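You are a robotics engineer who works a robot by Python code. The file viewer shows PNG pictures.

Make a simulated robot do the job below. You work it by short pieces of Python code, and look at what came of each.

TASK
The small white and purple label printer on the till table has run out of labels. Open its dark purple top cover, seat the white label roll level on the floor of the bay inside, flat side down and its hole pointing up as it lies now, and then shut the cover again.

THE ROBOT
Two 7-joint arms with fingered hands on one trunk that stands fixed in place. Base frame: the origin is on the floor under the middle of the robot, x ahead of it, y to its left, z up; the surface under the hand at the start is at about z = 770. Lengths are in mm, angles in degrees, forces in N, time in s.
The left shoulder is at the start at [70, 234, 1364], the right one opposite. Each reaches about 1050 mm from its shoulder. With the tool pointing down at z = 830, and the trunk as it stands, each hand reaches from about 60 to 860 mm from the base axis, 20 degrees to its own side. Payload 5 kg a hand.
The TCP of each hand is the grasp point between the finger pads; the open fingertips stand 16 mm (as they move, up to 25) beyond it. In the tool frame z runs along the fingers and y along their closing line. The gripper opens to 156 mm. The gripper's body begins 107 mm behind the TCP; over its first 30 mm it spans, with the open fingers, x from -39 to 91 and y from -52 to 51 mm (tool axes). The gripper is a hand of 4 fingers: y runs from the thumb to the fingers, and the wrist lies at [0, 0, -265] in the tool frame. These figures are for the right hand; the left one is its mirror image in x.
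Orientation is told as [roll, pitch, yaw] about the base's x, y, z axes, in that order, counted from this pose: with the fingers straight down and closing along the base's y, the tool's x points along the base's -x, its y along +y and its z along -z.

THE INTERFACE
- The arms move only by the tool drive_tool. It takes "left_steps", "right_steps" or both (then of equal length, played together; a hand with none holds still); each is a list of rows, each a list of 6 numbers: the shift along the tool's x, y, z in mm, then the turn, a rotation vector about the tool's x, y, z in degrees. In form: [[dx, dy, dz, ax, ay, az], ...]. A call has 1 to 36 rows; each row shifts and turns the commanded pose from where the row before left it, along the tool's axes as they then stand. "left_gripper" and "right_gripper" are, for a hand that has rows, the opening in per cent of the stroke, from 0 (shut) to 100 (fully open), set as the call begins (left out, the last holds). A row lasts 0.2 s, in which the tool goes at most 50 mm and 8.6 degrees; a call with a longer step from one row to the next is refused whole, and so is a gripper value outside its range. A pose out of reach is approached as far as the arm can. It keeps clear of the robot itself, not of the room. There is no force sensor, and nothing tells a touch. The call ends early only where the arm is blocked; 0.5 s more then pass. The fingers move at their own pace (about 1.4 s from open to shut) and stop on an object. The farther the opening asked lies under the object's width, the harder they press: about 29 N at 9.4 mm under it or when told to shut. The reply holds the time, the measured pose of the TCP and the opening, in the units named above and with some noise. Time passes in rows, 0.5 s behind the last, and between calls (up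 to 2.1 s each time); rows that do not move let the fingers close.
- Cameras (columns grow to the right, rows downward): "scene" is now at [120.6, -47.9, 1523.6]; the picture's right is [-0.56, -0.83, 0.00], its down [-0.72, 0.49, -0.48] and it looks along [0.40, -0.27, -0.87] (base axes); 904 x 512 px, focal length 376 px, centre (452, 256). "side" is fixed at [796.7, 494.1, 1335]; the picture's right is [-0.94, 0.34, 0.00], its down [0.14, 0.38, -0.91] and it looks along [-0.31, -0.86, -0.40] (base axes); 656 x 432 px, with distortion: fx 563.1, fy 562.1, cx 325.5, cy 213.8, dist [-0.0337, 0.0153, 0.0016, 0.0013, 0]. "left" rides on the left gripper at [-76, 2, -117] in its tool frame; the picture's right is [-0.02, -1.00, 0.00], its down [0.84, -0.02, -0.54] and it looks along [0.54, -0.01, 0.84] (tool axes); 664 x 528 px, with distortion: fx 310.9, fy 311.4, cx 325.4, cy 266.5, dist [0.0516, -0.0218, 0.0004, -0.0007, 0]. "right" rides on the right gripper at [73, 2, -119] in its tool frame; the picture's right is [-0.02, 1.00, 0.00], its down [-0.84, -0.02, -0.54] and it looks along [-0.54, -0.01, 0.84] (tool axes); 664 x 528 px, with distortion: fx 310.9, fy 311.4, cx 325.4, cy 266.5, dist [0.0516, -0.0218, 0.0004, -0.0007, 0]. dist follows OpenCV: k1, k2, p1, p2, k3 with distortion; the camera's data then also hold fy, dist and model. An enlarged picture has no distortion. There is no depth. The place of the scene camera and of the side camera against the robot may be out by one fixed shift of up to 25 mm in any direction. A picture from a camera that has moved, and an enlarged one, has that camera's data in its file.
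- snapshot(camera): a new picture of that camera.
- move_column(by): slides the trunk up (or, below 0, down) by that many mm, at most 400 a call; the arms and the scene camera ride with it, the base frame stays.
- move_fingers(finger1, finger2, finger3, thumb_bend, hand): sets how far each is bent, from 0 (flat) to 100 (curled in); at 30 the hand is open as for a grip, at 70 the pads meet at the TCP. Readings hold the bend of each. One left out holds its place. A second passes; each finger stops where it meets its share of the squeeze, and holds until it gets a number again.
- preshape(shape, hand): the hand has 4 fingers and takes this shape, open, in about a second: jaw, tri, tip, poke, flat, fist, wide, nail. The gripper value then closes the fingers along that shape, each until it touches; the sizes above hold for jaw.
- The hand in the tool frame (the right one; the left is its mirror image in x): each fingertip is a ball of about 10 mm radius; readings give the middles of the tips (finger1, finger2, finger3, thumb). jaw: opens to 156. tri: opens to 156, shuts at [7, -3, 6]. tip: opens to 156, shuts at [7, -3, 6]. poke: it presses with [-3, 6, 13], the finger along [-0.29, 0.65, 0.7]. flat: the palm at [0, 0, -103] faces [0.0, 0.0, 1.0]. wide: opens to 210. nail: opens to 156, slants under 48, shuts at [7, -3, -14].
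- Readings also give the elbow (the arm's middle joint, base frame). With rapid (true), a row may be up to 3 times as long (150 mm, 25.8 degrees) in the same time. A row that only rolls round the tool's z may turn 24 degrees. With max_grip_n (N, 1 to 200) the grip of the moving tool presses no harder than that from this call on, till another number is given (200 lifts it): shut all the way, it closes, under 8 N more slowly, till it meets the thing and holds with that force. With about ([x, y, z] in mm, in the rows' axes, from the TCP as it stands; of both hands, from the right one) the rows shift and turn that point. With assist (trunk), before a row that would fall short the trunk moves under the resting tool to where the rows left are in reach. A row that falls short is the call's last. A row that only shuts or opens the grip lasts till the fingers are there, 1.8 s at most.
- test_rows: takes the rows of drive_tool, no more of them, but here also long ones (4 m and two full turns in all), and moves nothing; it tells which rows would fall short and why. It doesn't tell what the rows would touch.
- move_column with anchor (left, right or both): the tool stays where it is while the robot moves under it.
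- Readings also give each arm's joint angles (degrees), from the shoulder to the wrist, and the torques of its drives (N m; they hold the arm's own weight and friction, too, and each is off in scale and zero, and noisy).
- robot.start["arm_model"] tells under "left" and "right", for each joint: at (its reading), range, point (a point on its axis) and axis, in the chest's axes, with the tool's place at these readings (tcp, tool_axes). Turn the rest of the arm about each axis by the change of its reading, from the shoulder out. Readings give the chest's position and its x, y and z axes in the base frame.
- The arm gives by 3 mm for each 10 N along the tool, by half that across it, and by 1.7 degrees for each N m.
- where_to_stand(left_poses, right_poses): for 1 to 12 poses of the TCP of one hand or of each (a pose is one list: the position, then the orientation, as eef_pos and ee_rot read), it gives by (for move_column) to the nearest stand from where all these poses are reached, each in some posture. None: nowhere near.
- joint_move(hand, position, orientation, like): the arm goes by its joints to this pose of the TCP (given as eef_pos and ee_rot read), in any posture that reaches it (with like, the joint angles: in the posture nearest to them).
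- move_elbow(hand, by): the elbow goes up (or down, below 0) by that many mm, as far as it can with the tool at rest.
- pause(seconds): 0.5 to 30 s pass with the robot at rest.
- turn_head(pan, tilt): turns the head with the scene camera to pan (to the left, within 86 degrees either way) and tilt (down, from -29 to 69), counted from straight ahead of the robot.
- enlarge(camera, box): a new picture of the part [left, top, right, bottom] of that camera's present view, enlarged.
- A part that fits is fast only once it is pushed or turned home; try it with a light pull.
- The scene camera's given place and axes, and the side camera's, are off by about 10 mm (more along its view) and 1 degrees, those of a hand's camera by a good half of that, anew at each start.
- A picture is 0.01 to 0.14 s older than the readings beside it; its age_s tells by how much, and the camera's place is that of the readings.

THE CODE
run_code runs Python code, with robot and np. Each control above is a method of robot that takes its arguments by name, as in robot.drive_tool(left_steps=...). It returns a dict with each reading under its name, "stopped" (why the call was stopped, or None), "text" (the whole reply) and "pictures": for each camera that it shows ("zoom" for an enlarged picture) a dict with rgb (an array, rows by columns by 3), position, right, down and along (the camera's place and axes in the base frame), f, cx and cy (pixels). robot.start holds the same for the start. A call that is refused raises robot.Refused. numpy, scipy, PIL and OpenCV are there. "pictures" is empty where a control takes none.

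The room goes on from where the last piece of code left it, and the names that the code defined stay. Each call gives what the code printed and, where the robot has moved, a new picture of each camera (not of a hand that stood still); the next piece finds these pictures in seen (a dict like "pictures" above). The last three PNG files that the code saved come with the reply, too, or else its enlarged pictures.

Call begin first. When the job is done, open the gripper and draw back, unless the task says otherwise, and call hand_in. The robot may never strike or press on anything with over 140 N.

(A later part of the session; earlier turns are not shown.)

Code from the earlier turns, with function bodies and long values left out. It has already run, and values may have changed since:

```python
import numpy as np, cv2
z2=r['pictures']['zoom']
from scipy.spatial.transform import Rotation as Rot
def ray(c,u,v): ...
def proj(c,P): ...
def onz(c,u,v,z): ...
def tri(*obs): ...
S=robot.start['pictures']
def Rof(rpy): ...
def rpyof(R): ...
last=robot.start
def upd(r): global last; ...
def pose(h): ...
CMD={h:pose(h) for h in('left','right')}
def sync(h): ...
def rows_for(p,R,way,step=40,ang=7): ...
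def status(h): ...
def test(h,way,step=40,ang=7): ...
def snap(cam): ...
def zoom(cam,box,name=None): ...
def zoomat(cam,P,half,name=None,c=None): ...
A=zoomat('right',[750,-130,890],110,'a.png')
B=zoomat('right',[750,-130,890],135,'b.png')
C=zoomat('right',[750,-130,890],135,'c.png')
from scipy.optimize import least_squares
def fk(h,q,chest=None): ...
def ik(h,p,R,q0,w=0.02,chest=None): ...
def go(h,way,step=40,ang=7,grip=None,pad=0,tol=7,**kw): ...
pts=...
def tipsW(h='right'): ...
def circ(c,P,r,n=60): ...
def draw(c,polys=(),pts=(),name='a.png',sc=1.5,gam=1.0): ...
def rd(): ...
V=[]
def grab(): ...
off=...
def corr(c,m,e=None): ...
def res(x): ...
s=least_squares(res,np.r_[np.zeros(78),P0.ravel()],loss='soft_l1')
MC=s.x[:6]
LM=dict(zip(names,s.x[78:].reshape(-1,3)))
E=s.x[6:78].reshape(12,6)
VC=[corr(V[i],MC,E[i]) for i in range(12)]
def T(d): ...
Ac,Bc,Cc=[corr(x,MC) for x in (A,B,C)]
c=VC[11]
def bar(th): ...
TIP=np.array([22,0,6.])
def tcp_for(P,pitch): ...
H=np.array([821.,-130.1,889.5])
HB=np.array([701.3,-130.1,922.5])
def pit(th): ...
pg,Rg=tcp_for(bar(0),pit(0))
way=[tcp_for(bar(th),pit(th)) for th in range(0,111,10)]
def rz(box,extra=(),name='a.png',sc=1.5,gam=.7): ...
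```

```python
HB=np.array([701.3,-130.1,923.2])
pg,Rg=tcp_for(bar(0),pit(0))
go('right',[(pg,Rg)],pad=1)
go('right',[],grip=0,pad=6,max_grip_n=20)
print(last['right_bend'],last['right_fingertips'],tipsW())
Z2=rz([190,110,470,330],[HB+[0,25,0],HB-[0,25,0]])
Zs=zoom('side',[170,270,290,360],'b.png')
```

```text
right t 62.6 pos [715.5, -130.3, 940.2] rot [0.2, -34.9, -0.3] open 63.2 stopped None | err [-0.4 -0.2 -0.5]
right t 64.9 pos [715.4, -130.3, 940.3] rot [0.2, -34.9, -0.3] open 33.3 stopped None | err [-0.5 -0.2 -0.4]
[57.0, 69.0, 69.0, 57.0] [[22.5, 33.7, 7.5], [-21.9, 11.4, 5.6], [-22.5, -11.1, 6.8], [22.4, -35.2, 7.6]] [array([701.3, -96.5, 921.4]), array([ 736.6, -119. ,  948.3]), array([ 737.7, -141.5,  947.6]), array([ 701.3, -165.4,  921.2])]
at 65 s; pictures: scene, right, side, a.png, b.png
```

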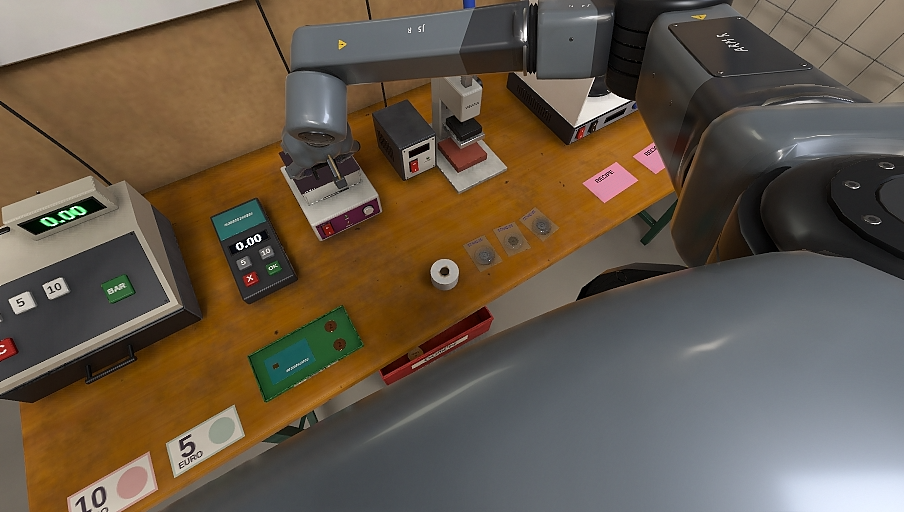

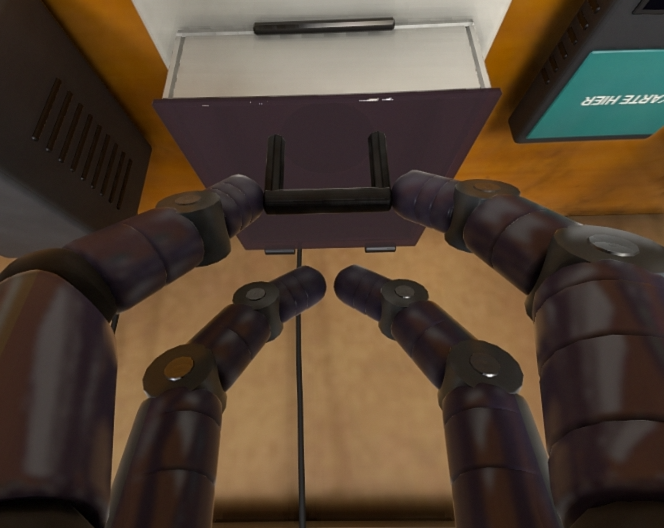

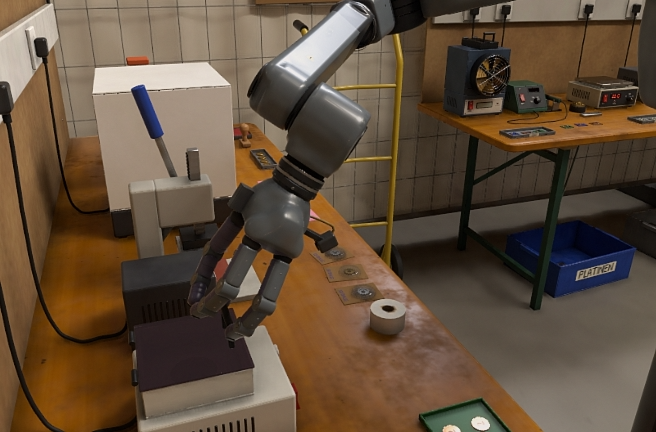

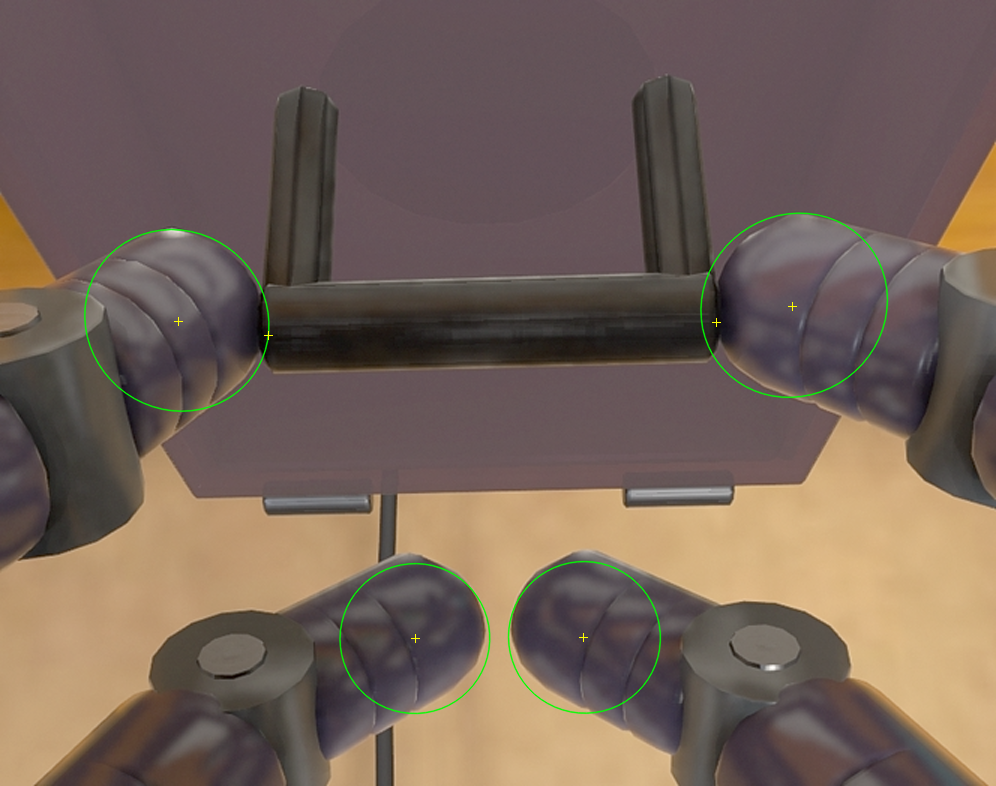

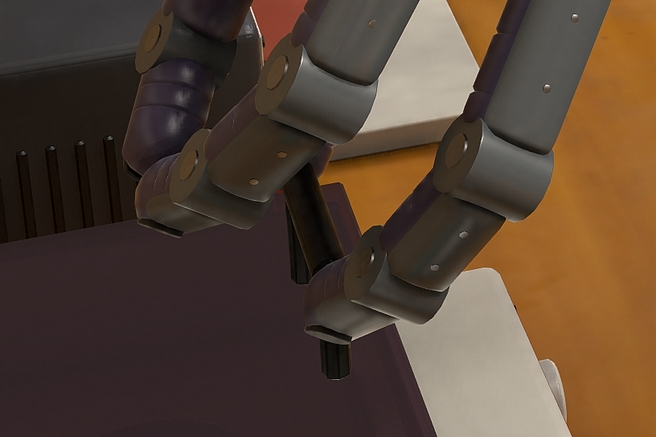

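```python
def arc(t0,t1,d=2.5):
    n=int(np.ceil(abs(t1-t0)/d))
    return go('right',[tcp_for(bar(t),pit(t)) for t in np.linspace(t0,t1,n+1)[1:]],pad=1)
def lidpts(th):
    Rr=Rot.from_euler('y',th,degrees=True)
    return [H+Rr.apply(LM[k]-H) for k in ('FR','FL','BL','BR')]+[bar(th)+[0,25,0],bar(th)-[0,25,0]]
def chk(th):
    print(last['right_bend'],last['right_fingertips'])
    c=corr(snap('right'),MC);draw(c,[],lidpts(th)+[H+[0,40,0],H-[0,40,0]],'a.png',sc=1.5,gam=.7)
    zoom('side',[60,200,340,400],'b.png')
arc(0,20,2);chk(20)
```

```text
right t 67.6 pos [734.3, -129.2, 979.2] rot [0.1, -31.6, 0.1] open 30.4 stopped None | err [-1.3  0.9  0.5]
[59.0, 71.0, 71.0, 58.0] [[22.3, 32.0, 5.6], [-21.3, 6.7, 5.4], [-22.3, -7.0, 4.9], [21.8, -33.4, 6.4]]
at 68 s; pictures: scene, right, side, a.png, b.png
```

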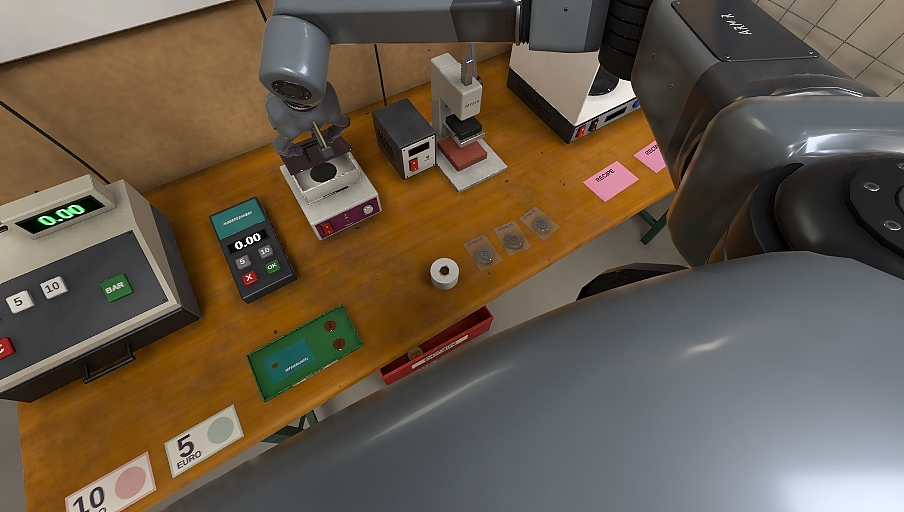

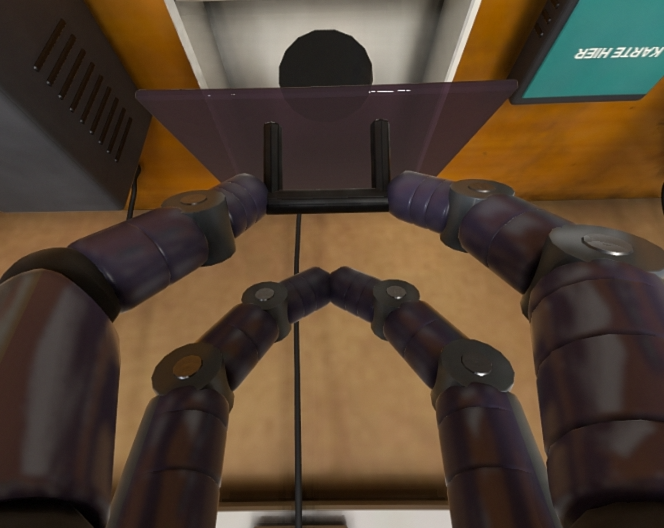

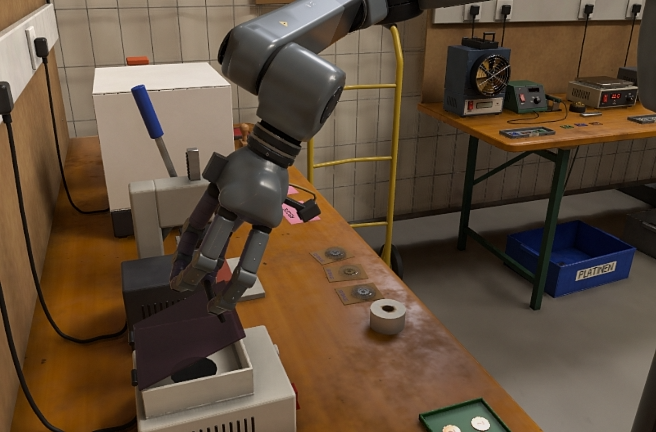

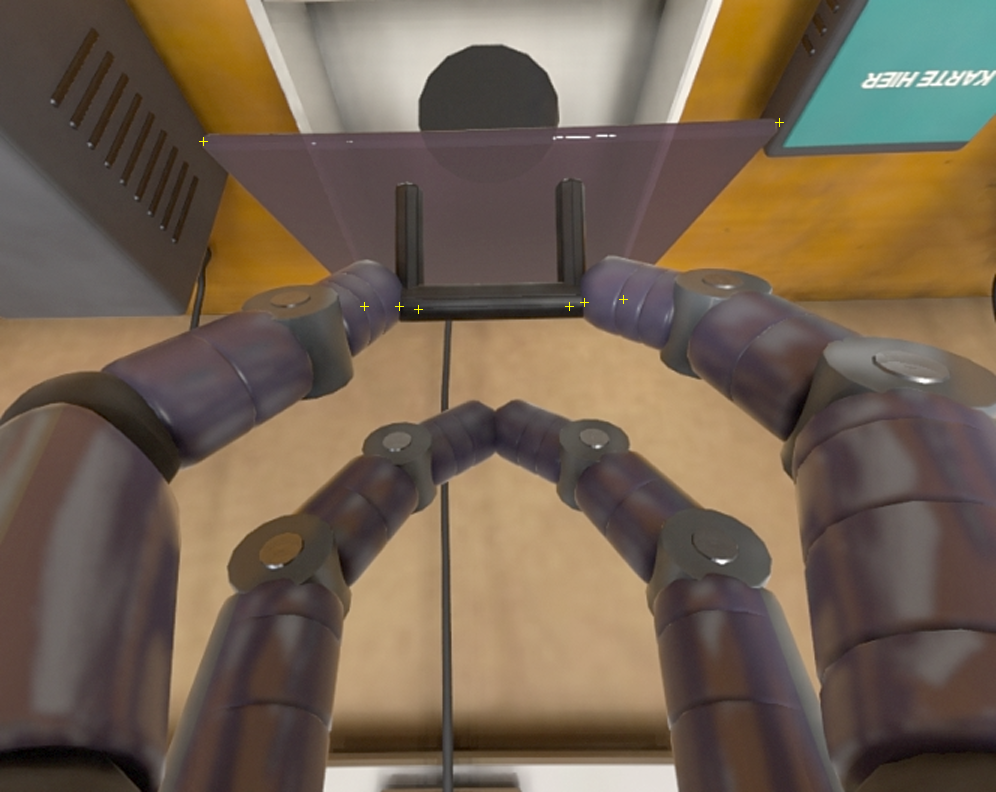

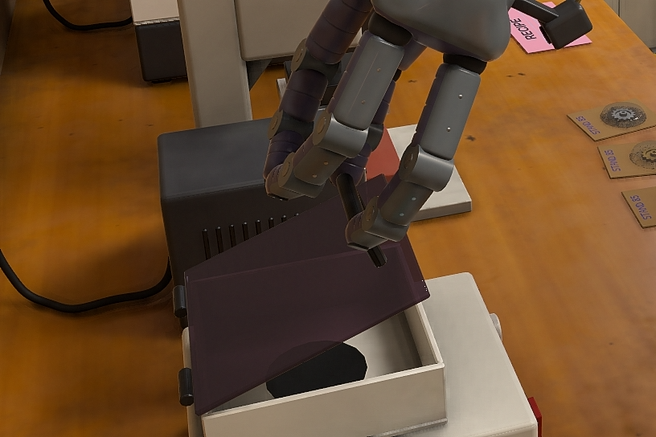

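```python
arc(20,60,2.5);chk(60)
```

```text
right t 71.4 pos [807.3, -130.2, 1025.5] rot [0.1, -24.6, 0.2] open 29.8 stopped None | err [-0.5 -0.1  0.8]
[59.0, 71.0, 71.0, 58.0] [[21.9, 31.0, 6.1], [-22.8, 5.9, 5.9], [-21.0, -5.5, 4.8], [21.9, -31.4, 5.0]]
at 71 s; pictures: scene, right, side, a.png, b.png
```

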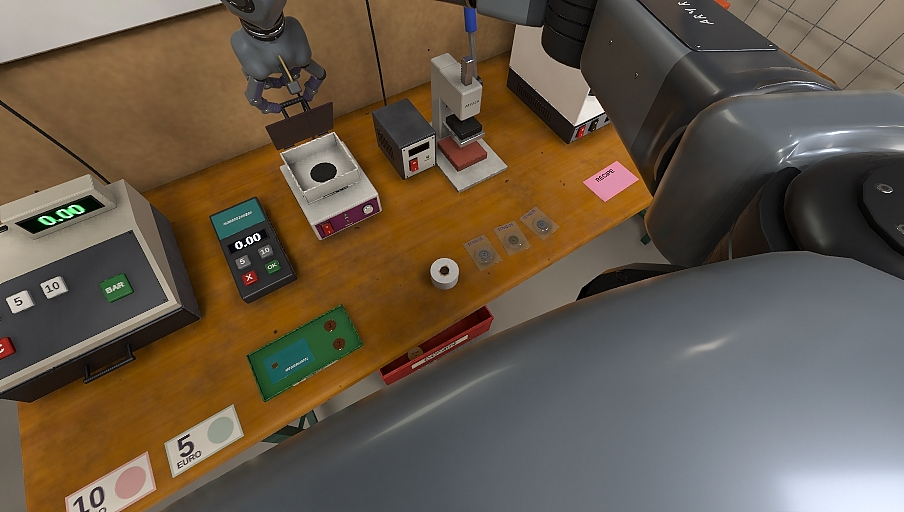

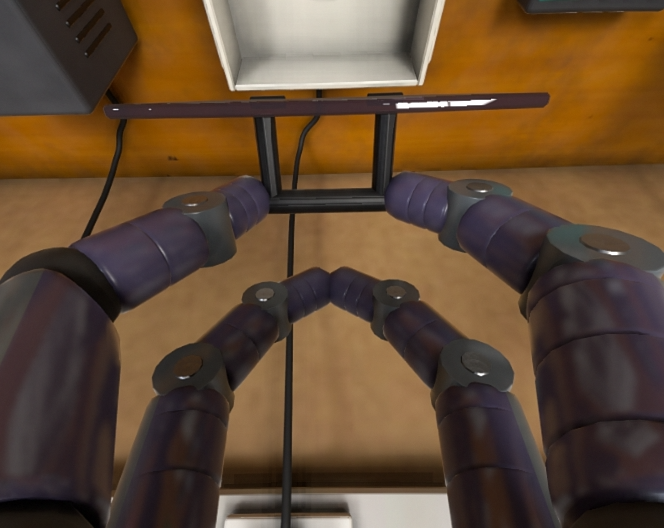

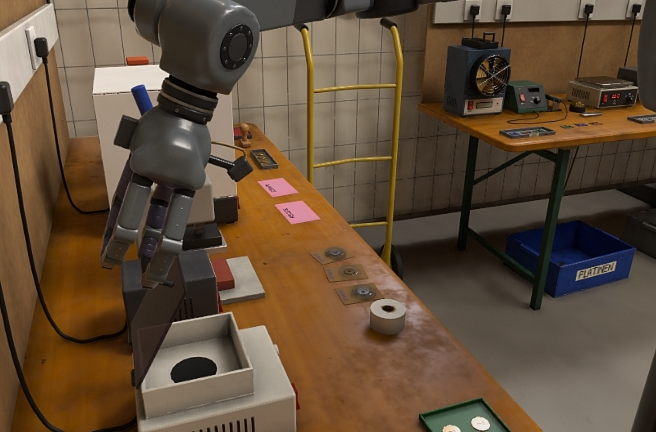

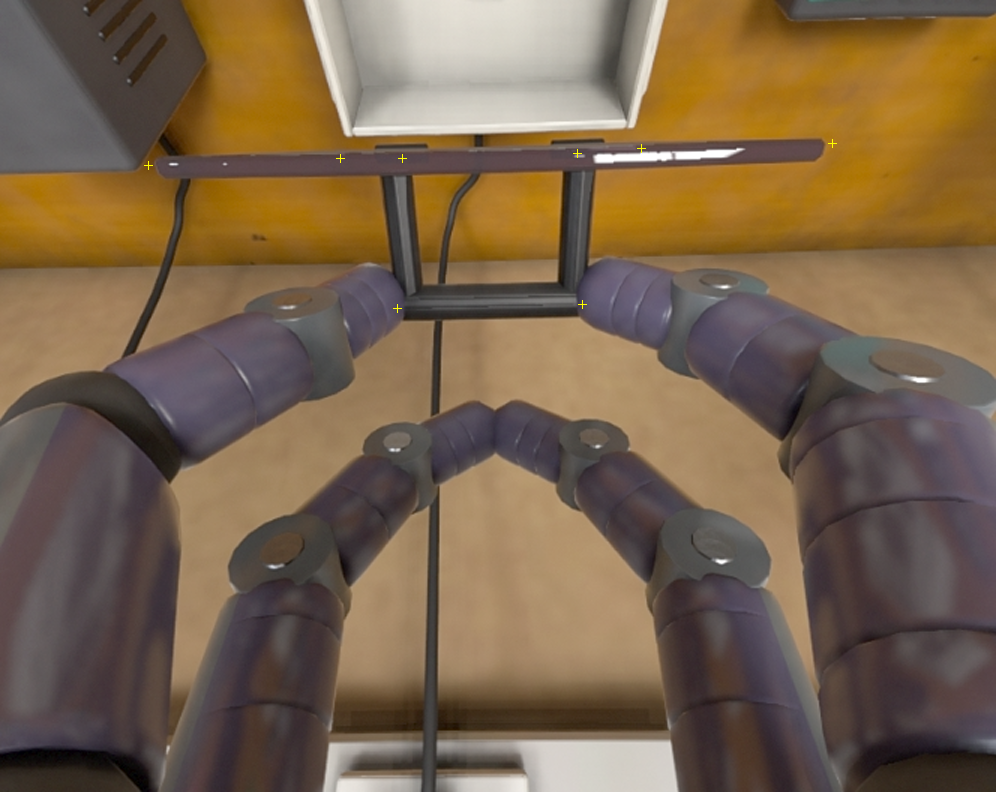

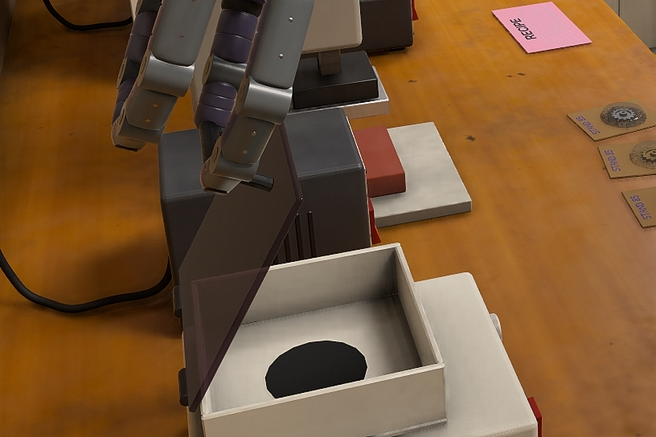

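```python
o,d=ray(S['side'],12,95);print('plug front',o+d*(-160-o[1])/d[1])
o,d=ray(S['side'],5,122);print('plug low',o+d*(-160-o[1])/d[1])
arc(60,90,2.5);chk(90);print(last['right_joint angles'],last['right_joint torques'])
```

```text
plug front [ 905.7 -160.  1214.6]
plug low [ 917.8 -160.  1187. ]
right t 74.2 pos [873.0, -129.6, 1026.3] rot [0.1, -19.3, 0.0] open 29.4 stopped None | err [-0.4  0.5  4. ]
[59.0, 71.0, 71.0, 58.0] [[21.9, 31.0, 6.1], [-22.8, 5.9, 5.9], [-21.0, -5.5, 4.8], [21.9, -31.4, 5.0]]
[80.4, 19.6, -80.9, 42.1, -108.0, 69.4, 113.7] [40.2, 0.12, 9.88, 1.29, 0.6, -0.52, -0.2]
at 74 s; pictures: scene, right, side, a.png, b.png
```

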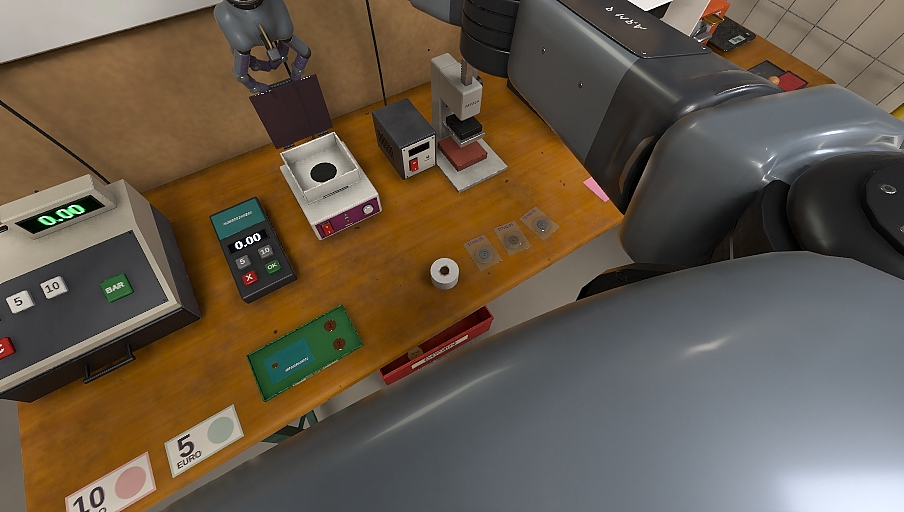

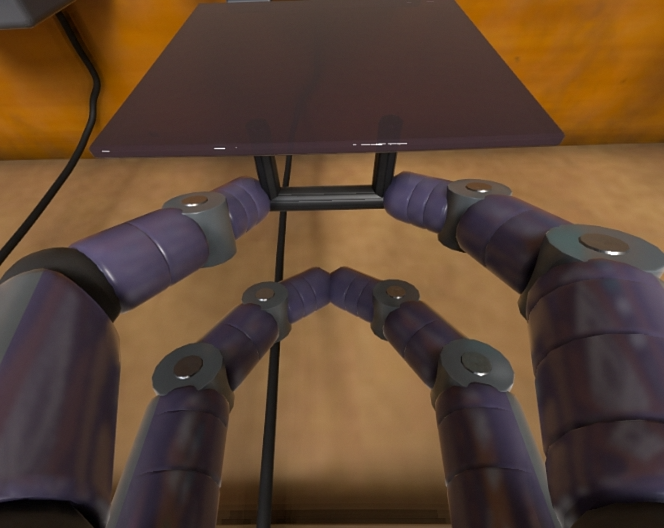

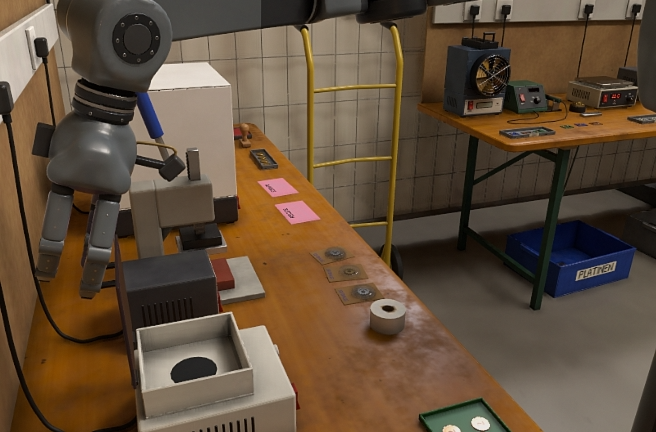

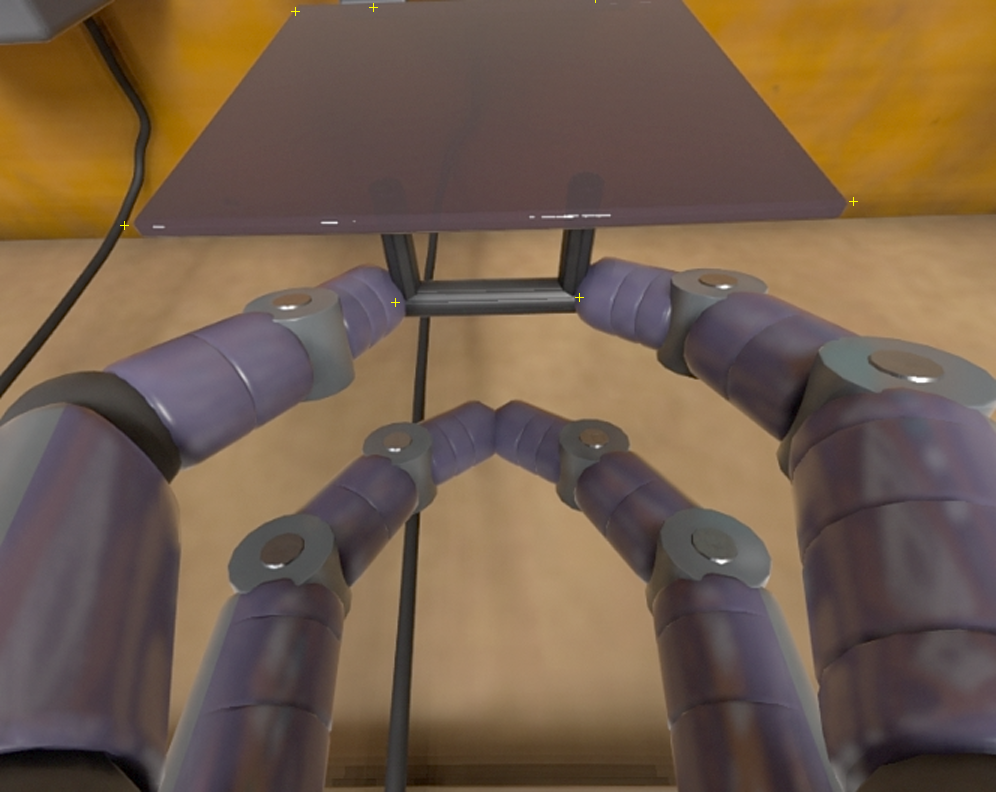

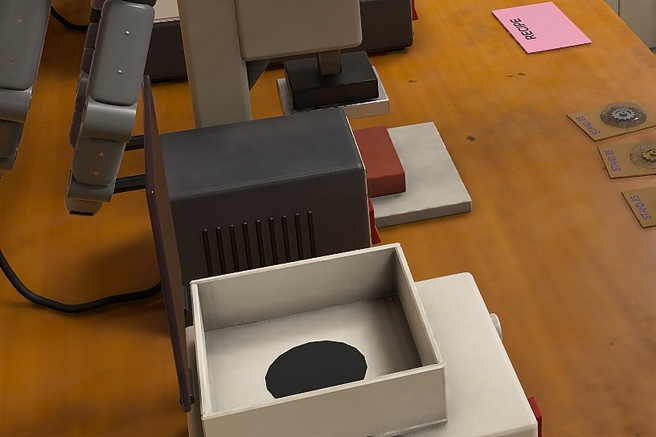

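```python
so=[(z2,442,249,LM['FL']),(z2,381,81,LM['FR']),(z2,112,319,LM['BL']),(z2,98,131,LM['BR']),(z2,374,132,LM['hL']),(z2,354,72,LM['hR']),(S['side'],388,309,LM['roll']),(S['side'],363,292,LM['gear']),(z2,98,280,[820.7,-90.1,890.4]),(z2,90,167,[820.7,-170.5,889.7])]
f=lambda m:np.r_[np.concatenate([(proj(corr(c,m),P)-[u,v])*563/c['f'] for c,u,v,P in so]),m/[20,20,20,1,1,1]]
ss=least_squares(f,np.zeros(6));MS=ss.x;print(MS,ss.fun.round(1))
sc=corr(S['side'],MS)
for nm,uv in dict(plugfront=(12,95),pluglow=(6,122),box=(33,140),wrist=(62,40)).items():
    o,d=ray(sc,*uv);print(nm,[o+d*(y-o[1])/d[1] for y in (-130,-160)])
H=np.array([821.5,-130.1,891.5])
print(tcp_for(bar(90),pit(90))[0],CMD['right'][0])
go('right',[tcp_for(bar(90),pit(90))],pad=1);print(last['right_joint torques'])
```

```text
[ 0.6 -0.8 17.8  0.2  0.1 -0.2] [-0.1  0.1 -1.   0.3  0.6  0.7  0.3  0.8  0.4 -0.2 -0.3  0.3  0.4  0.6
 -0.  -0.7 -0.2 -1.3 -0.2 -0.3  0.  -0.   0.9  0.2  0.1 -0.2]
plugfront [array([ 891. , -130. , 1217.7]), array([ 896. , -160. , 1212.3])]
pluglow [array([ 901.3, -130. , 1192. ]), array([ 906.8, -160. , 1185.3])]
box [array([ 880.8, -130. , 1171.7]), array([ 885.2, -160. , 1163.9])]
wrist [array([ 838.1, -130. , 1266.8]), array([ 840.5, -160. , 1263.8])]
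[ 871.9 -130.1 1024.8] [ 873.4 -130.1 1022.3]
right t 75.1 pos [871.8, -128.1, 1026.4] rot [0.1, -19.5, -0.1] open 29.4 stopped None | err [-0.1  2.   1.6]
[43.29, 0.09, 11.2, 1.68, 0.79, -0.89, -0.12]
at 75 s; pictures: scene, side
```

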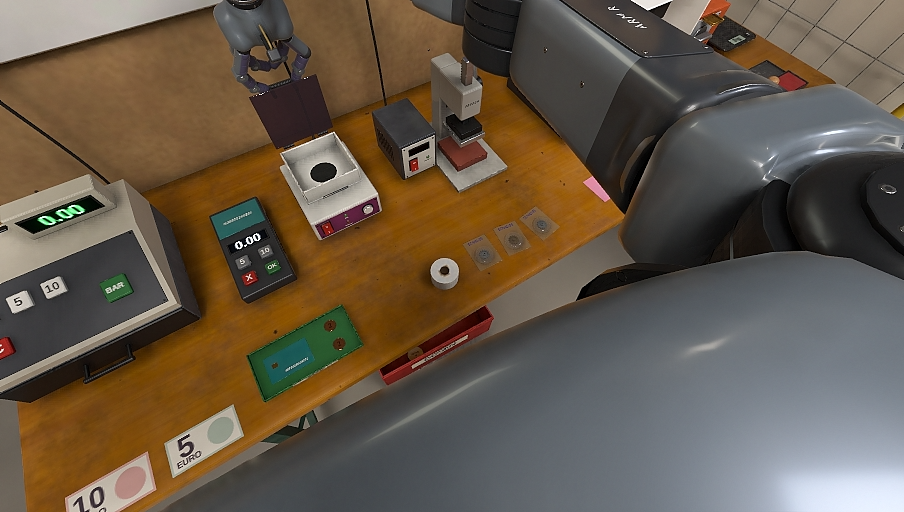

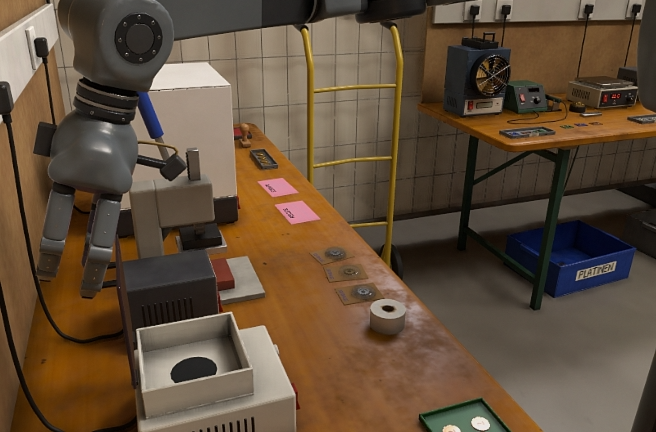

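```python
def pit(th): return -35+th*0.17 if th<=90 else -19.7-(th-90)*0.2
arc(90,97,1.4);chk(97);print(last['right_joint torques'])
zoom('side',[0,60,240,330],'c.png')
```

```text
right t 76.8 pos [885.7, -130.4, 1022.7] rot [0.1, -20.9, 0.0] open 30.3 stopped None | err [-0.3 -0.3  2.2]
[59.0, 71.0, 71.0, 58.0] [[22.2, 32.5, 6.0], [-21.6, 7.5, 5.4], [-22.1, -5.9, 4.7], [21.8, -32.6, 5.9]]
[42.99, -0.5, 10.3, 1.46, 0.7, -0.85, -0.17]
at 77 s; pictures: scene, right, side, a.png, b.png, c.png
```

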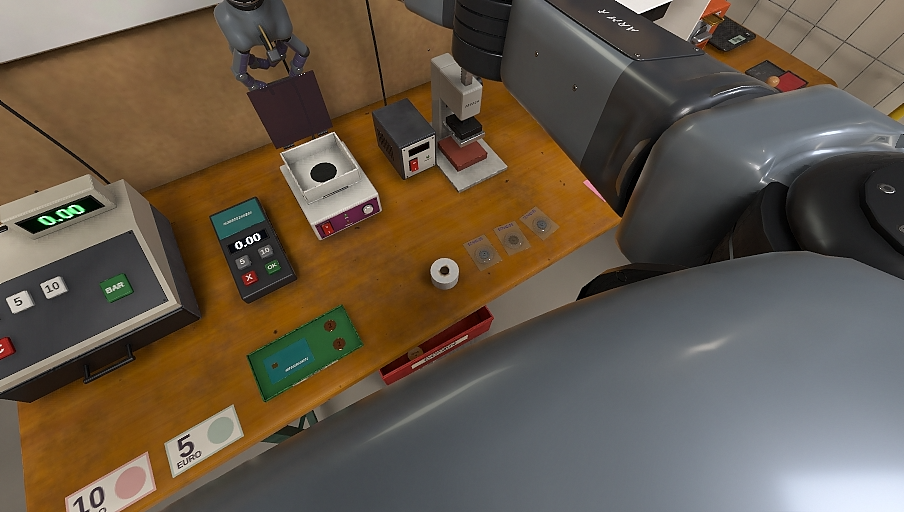

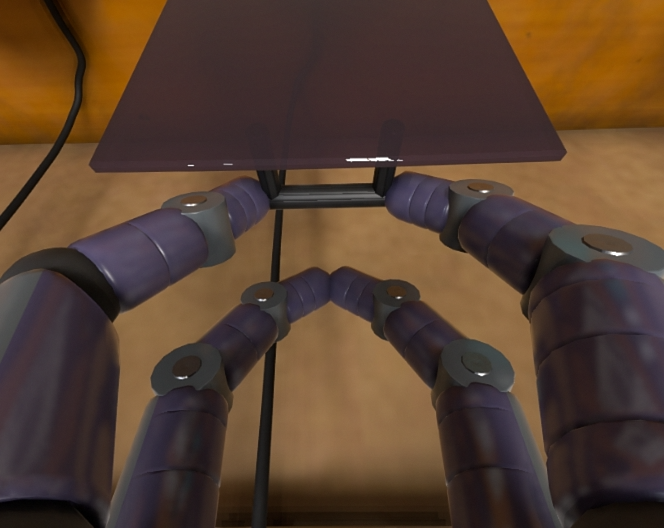

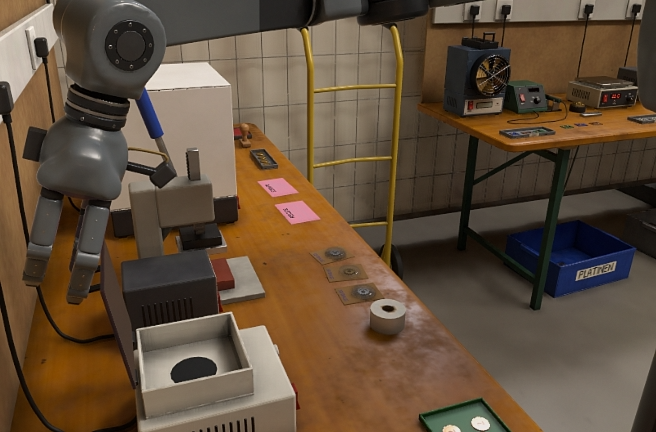

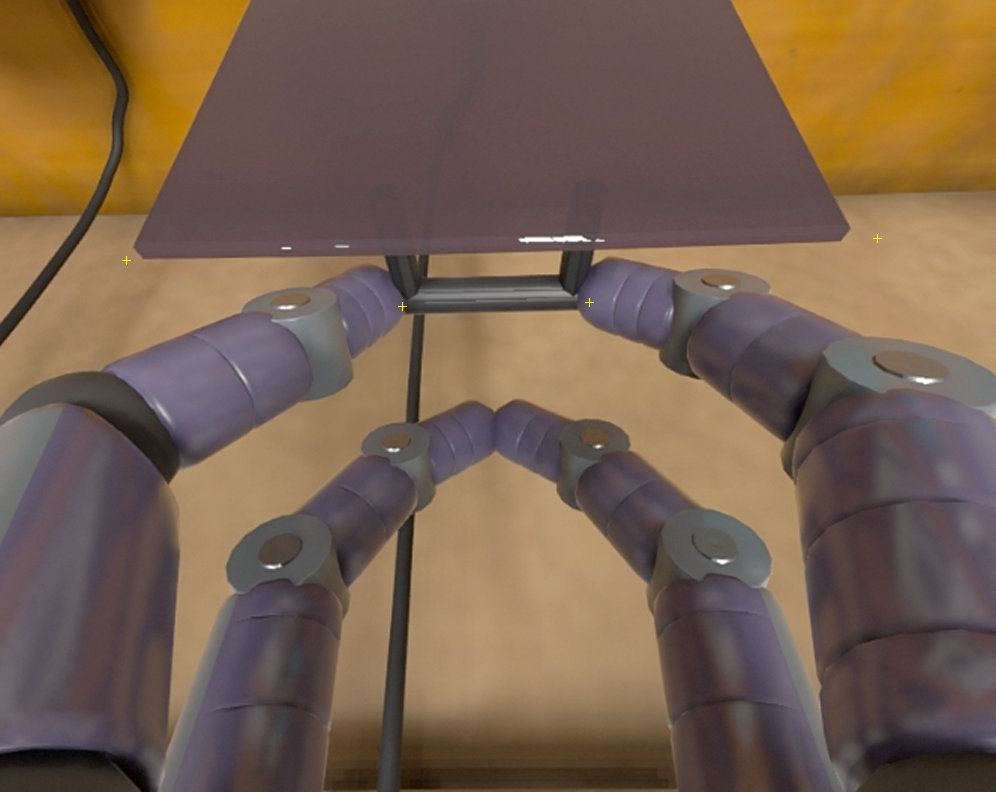

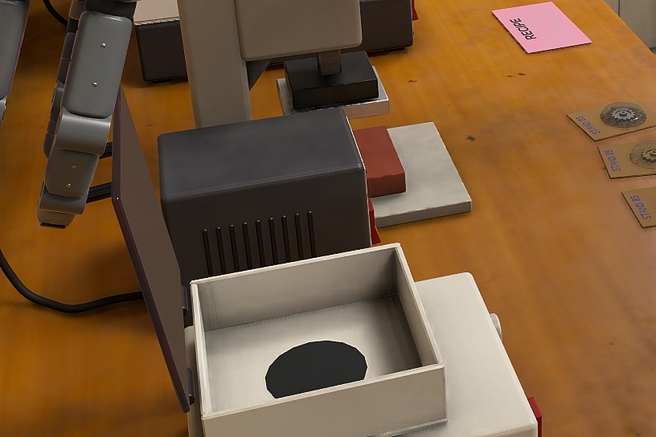

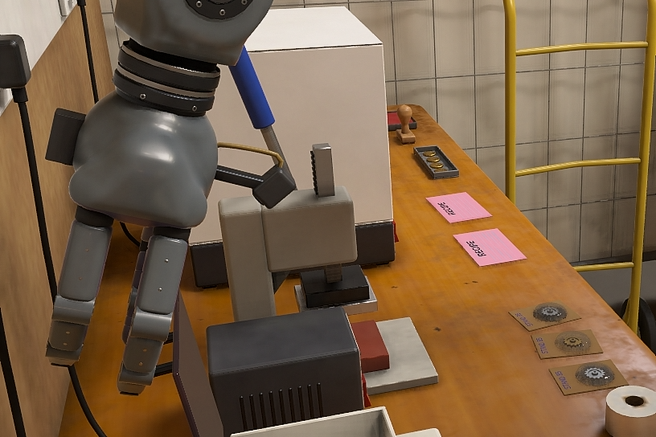

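```python
go('right',[],grip=42,pad=3); rd(); upd(robot.pause(seconds=1.5))
H=np.array([821.,-130.1,889.5]);HB=np.array([701.3,-130.1,922.5])
chk(97);status('right')
```

```text
right t 78.3 pos [885.9, -130.3, 1022.4] rot [0.1, -20.9, 0.0] open 65.6 stopped None | err [-0.1 -0.2  1.9]
[53.0, 53.0, 53.0, 53.0] [[21.6, 43.3, 6.3], [-21.5, 41.9, 5.8], [-22.1, -42.5, 6.0], [22.4, -42.9, 6.4]]
right t 80.3 pos [885.9, -130.3, 1022.4] rot [0.1, -20.9, 0.0] open 65.5 stopped None | err [-0.1 -0.2  1.9]
at 80 s; pictures: scene, right, side, a.png, b.png
```

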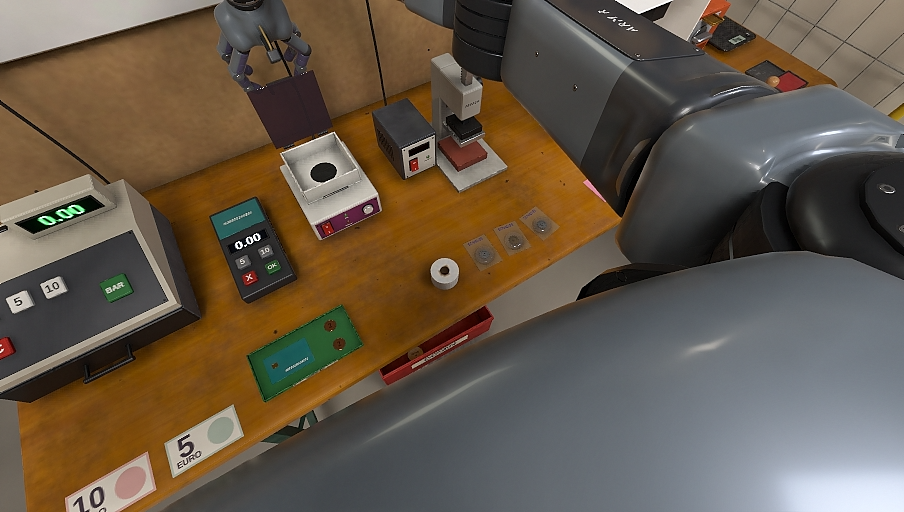

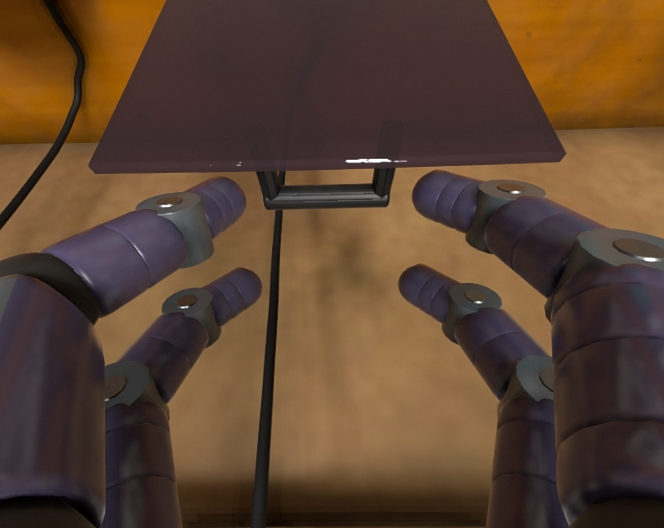

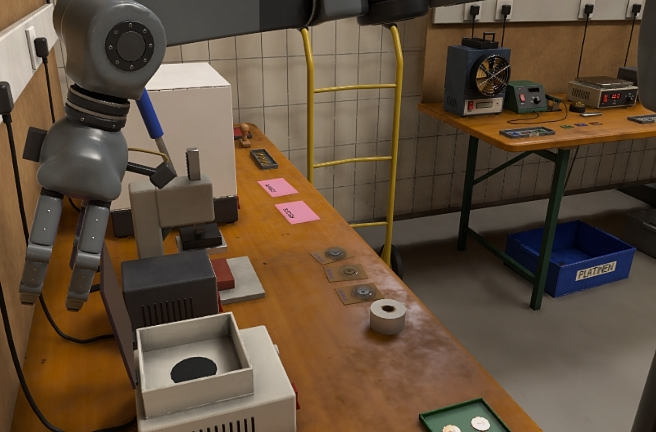

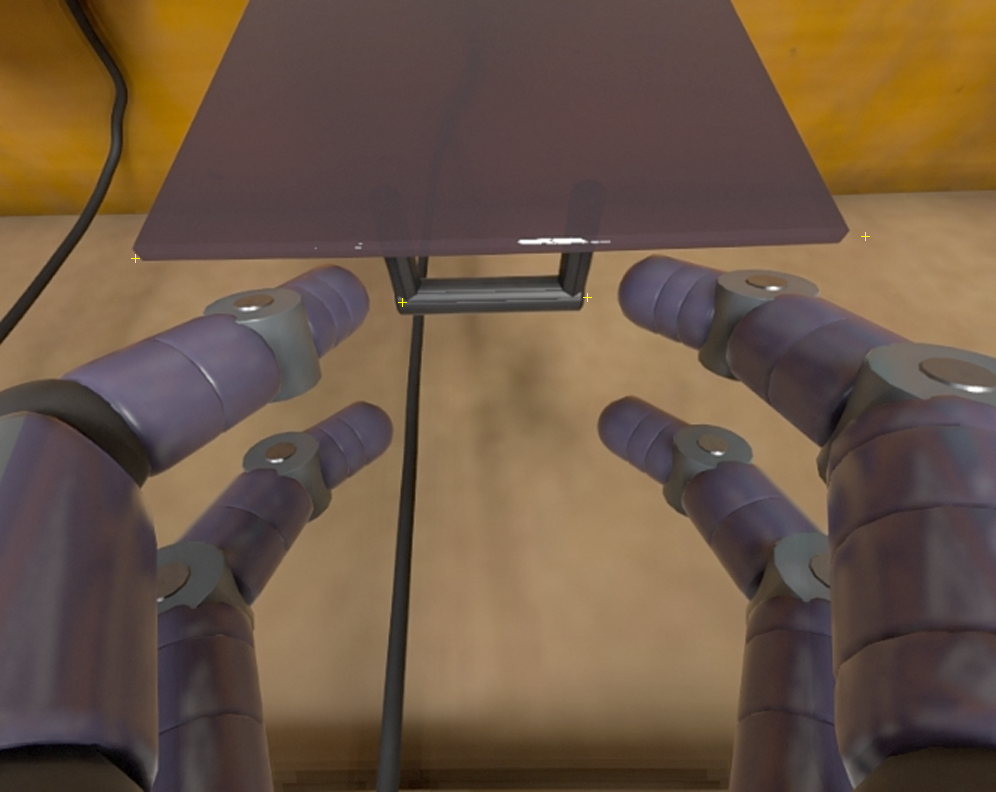

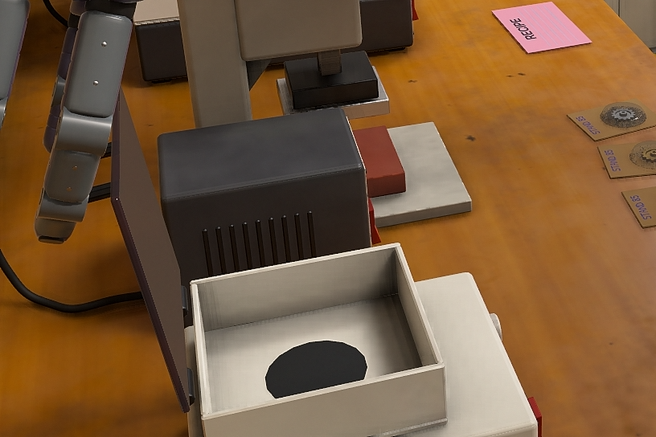

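```python
OPEN=(CMD['right'][0].copy(),CMD['right'][1].copy());OPENm=pose('right')
p,R=OPEN
go('right',[(p-R[:,2]*70,R)],step=14)
go('right',[([760,-130,1090],[0,-10,0]),([700,-130,1010],[0,5,0])],step=30,pad=1,grip=70)
rd();W1=corr(zoomat('right',[750,-130,860],130,'a.png'),MC)
go('right',[([690,-190,1000],[0,0,50])],step=30,pad=1)
rd();W2=corr(zoomat('right',[750,-130,860],130,'b.png'),MC)
go('right',[([660,-110,970],[0,0,0])],step=30,pad=1)
rd();W3=corr(zoomat('right',[750,-130,860],130,'c.png'),MC)
```

```text
right t 81.8 pos [860.1, -128.6, 1084.8] rot [0.1, -21.0, -0.1] open 65.5 stopped None | err [-0.7  1.5 -1. ]
right t 83.8 pos [700.0, -130.4, 1009.6] rot [-0.2, 4.8, -0.2] open 106.9 stopped None | err [-0.  -0.4 -0.4]
right t 86.5 pos [689.2, -189.2, 1000.9] rot [-0.2, -0.1, 50.3] open 106.9 stopped None | err [-0.8  0.8  0.9]
right t 89.1 pos [660.4, -109.6, 971.3] rot [-0.1, 0.2, 0.1] open 106.9 stopped None | err [0.4 0.4 1.3]
at 90 s; pictures: scene, right, side, a.png, b.png, c.png
```

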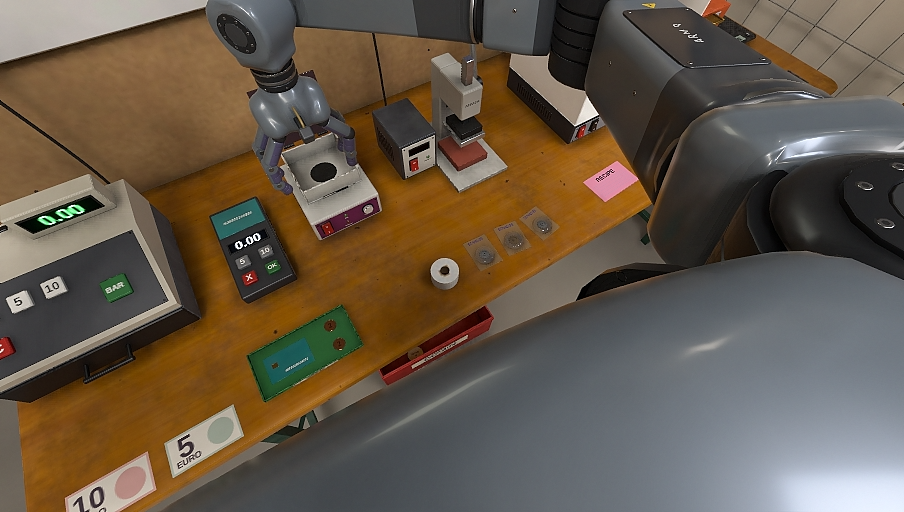

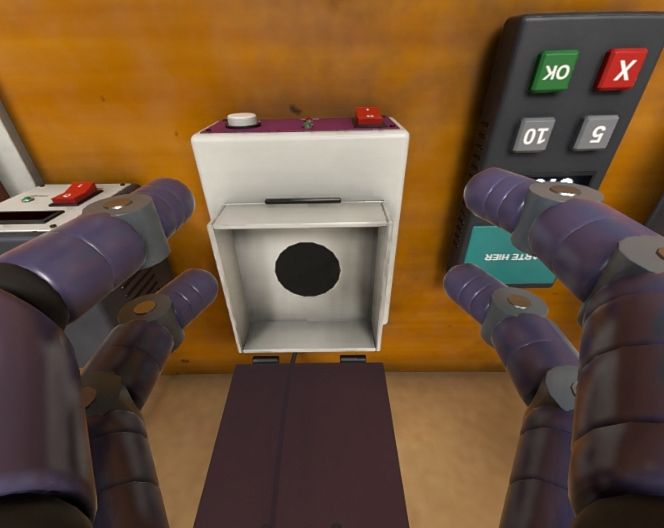

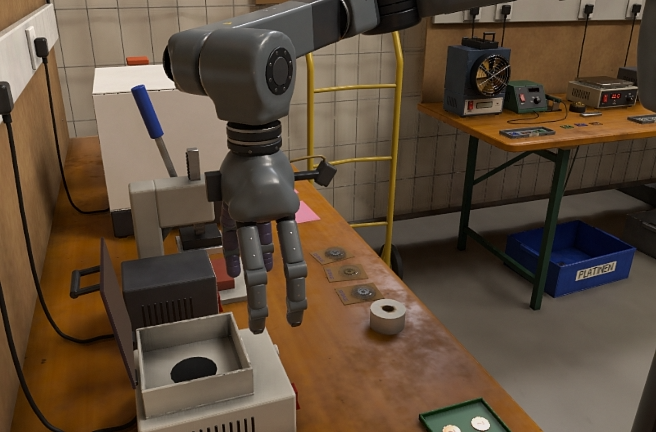

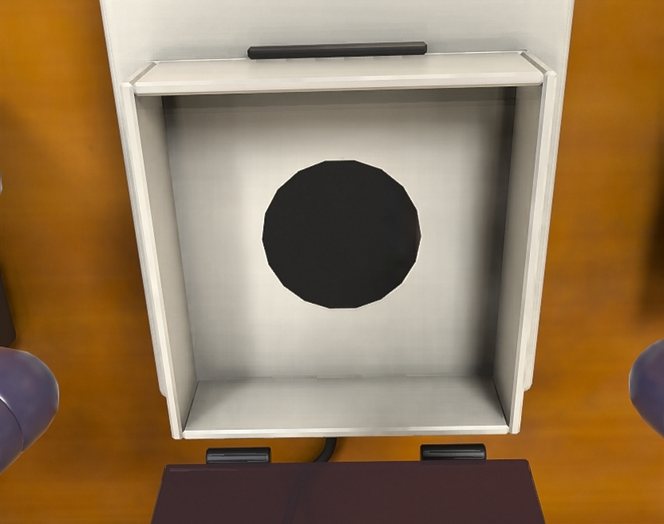

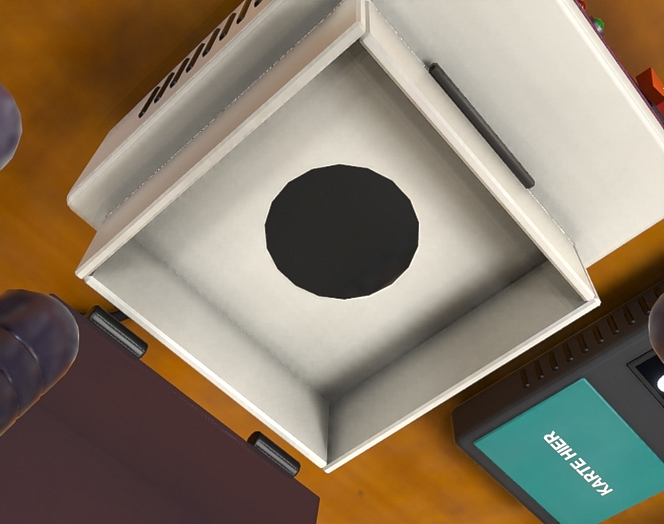

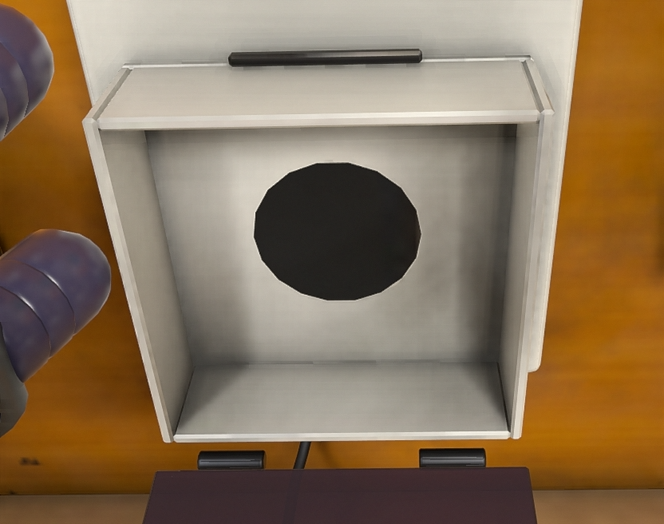

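```python
def discpts(c,seed):
    g=cv2.cvtColor(c['rgb'],cv2.COLOR_RGB2GRAY);m=(g<90).astype(np.uint8)
    n,l=cv2.connectedComponents(m);k=(l==l[seed[1],seed[0]]).astype(np.uint8)
    return max(cv2.findContours(k,cv2.RETR_EXTERNAL,cv2.CHAIN_APPROX_NONE)[0],key=len)[::6,0].astype(float)
cs=[(c,discpts(c,(340,232))) for c in (W1,W2,W3)]
def fc(x): return np.concatenate([[np.linalg.norm(onz(c,u,v,x[2])[:2]-x[:2])-x[3] for u,v in P] for c,P in cs])
s2=least_squares(fc,[750,-130,848,30]);print('disc',s2.x,np.std(s2.fun));DISC=s2.x[:3]
for k,v in dict(FRin=((135,95),(361,38),(99,129)),FLin=((541,85),(586,301),(537,122)),BRin=((184,431),(92,276),(175,434)),BLin=((508,426),(328,464),(509,431)),BLfloor=((492,375),(330,397),(497,361)),BRfloor=((198,380),(133,238),(194,367))).items():
    print(k,*tri((W1,*v[0]),(W2,*v[1]),(W3,*v[2])))
```

```text
disc [ 749.4 -130.1  847.1   29.4] 0.345722525053917
FRin [ 687.6 -190.7  884.3] [0.9 0.5 0.6]
FLin [688.2 -69.4 883.7] [0.6 0.3 0.4]
BRin [ 810.3 -190.1  884.4] [0.6 0.1 0.5]
BLin [809.9 -69.5 885. ] [0.3 0.1 0.3]
BLfloor [811.2 -69.4 845.8] [1.  1.7 1.1]
BRfloor [ 801.1 -186.5  861.7] [0.7 1.2 1.6]
at 90 s; pictures: none, as the robot has not moved
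```

```python
go('right',[([600,-130,1040],[0,0,0]),([600,-130,1040],[0,0,78]),([600,-130,1040],[0,-22,78])],grip=30,pad=2)
rd();print(last['right_fingertips'],last['right_opening'])
p,R=pose('right')
Zp=corr(zoomat('side',p+[0,0,25],75,c=corr(snap('side'),MS)),MS)
polys=[circ(Zp,t,10) for t in tipsW()]
for y in (-60.5,60.5): polys.append([proj(Zp,p+R@[22,y,z]) for z in (16,-30)])
for z in (-4,-9,-14,-19): 
    for sg in (1,-1): polys.append([proj(Zp,p+R@[22,sg*y,z]) for y in (55,66)])
print('view dir in tool',R.T@(p-Zp['position'])/np.linalg.norm(p-Zp['position']))
draw(Zp,polys,[],'a.png',sc=2,gam=.7)
```

```text
right t 94.0 pos [600.5, -129.9, 1040.0] rot [0.2, -22.1, 78.3] open 46.8 stopped None | err [0.5 0.1 0. ]
[[22.3, 32.9, 6.0], [-21.8, 32.7, 6.2], [-21.4, -33.3, 6.6], [21.5, -32.2, 6.3]] 46.8
view dir in tool [1.  0.1 0. ]
at 95 s; pictures: scene, right, side, a.png
```

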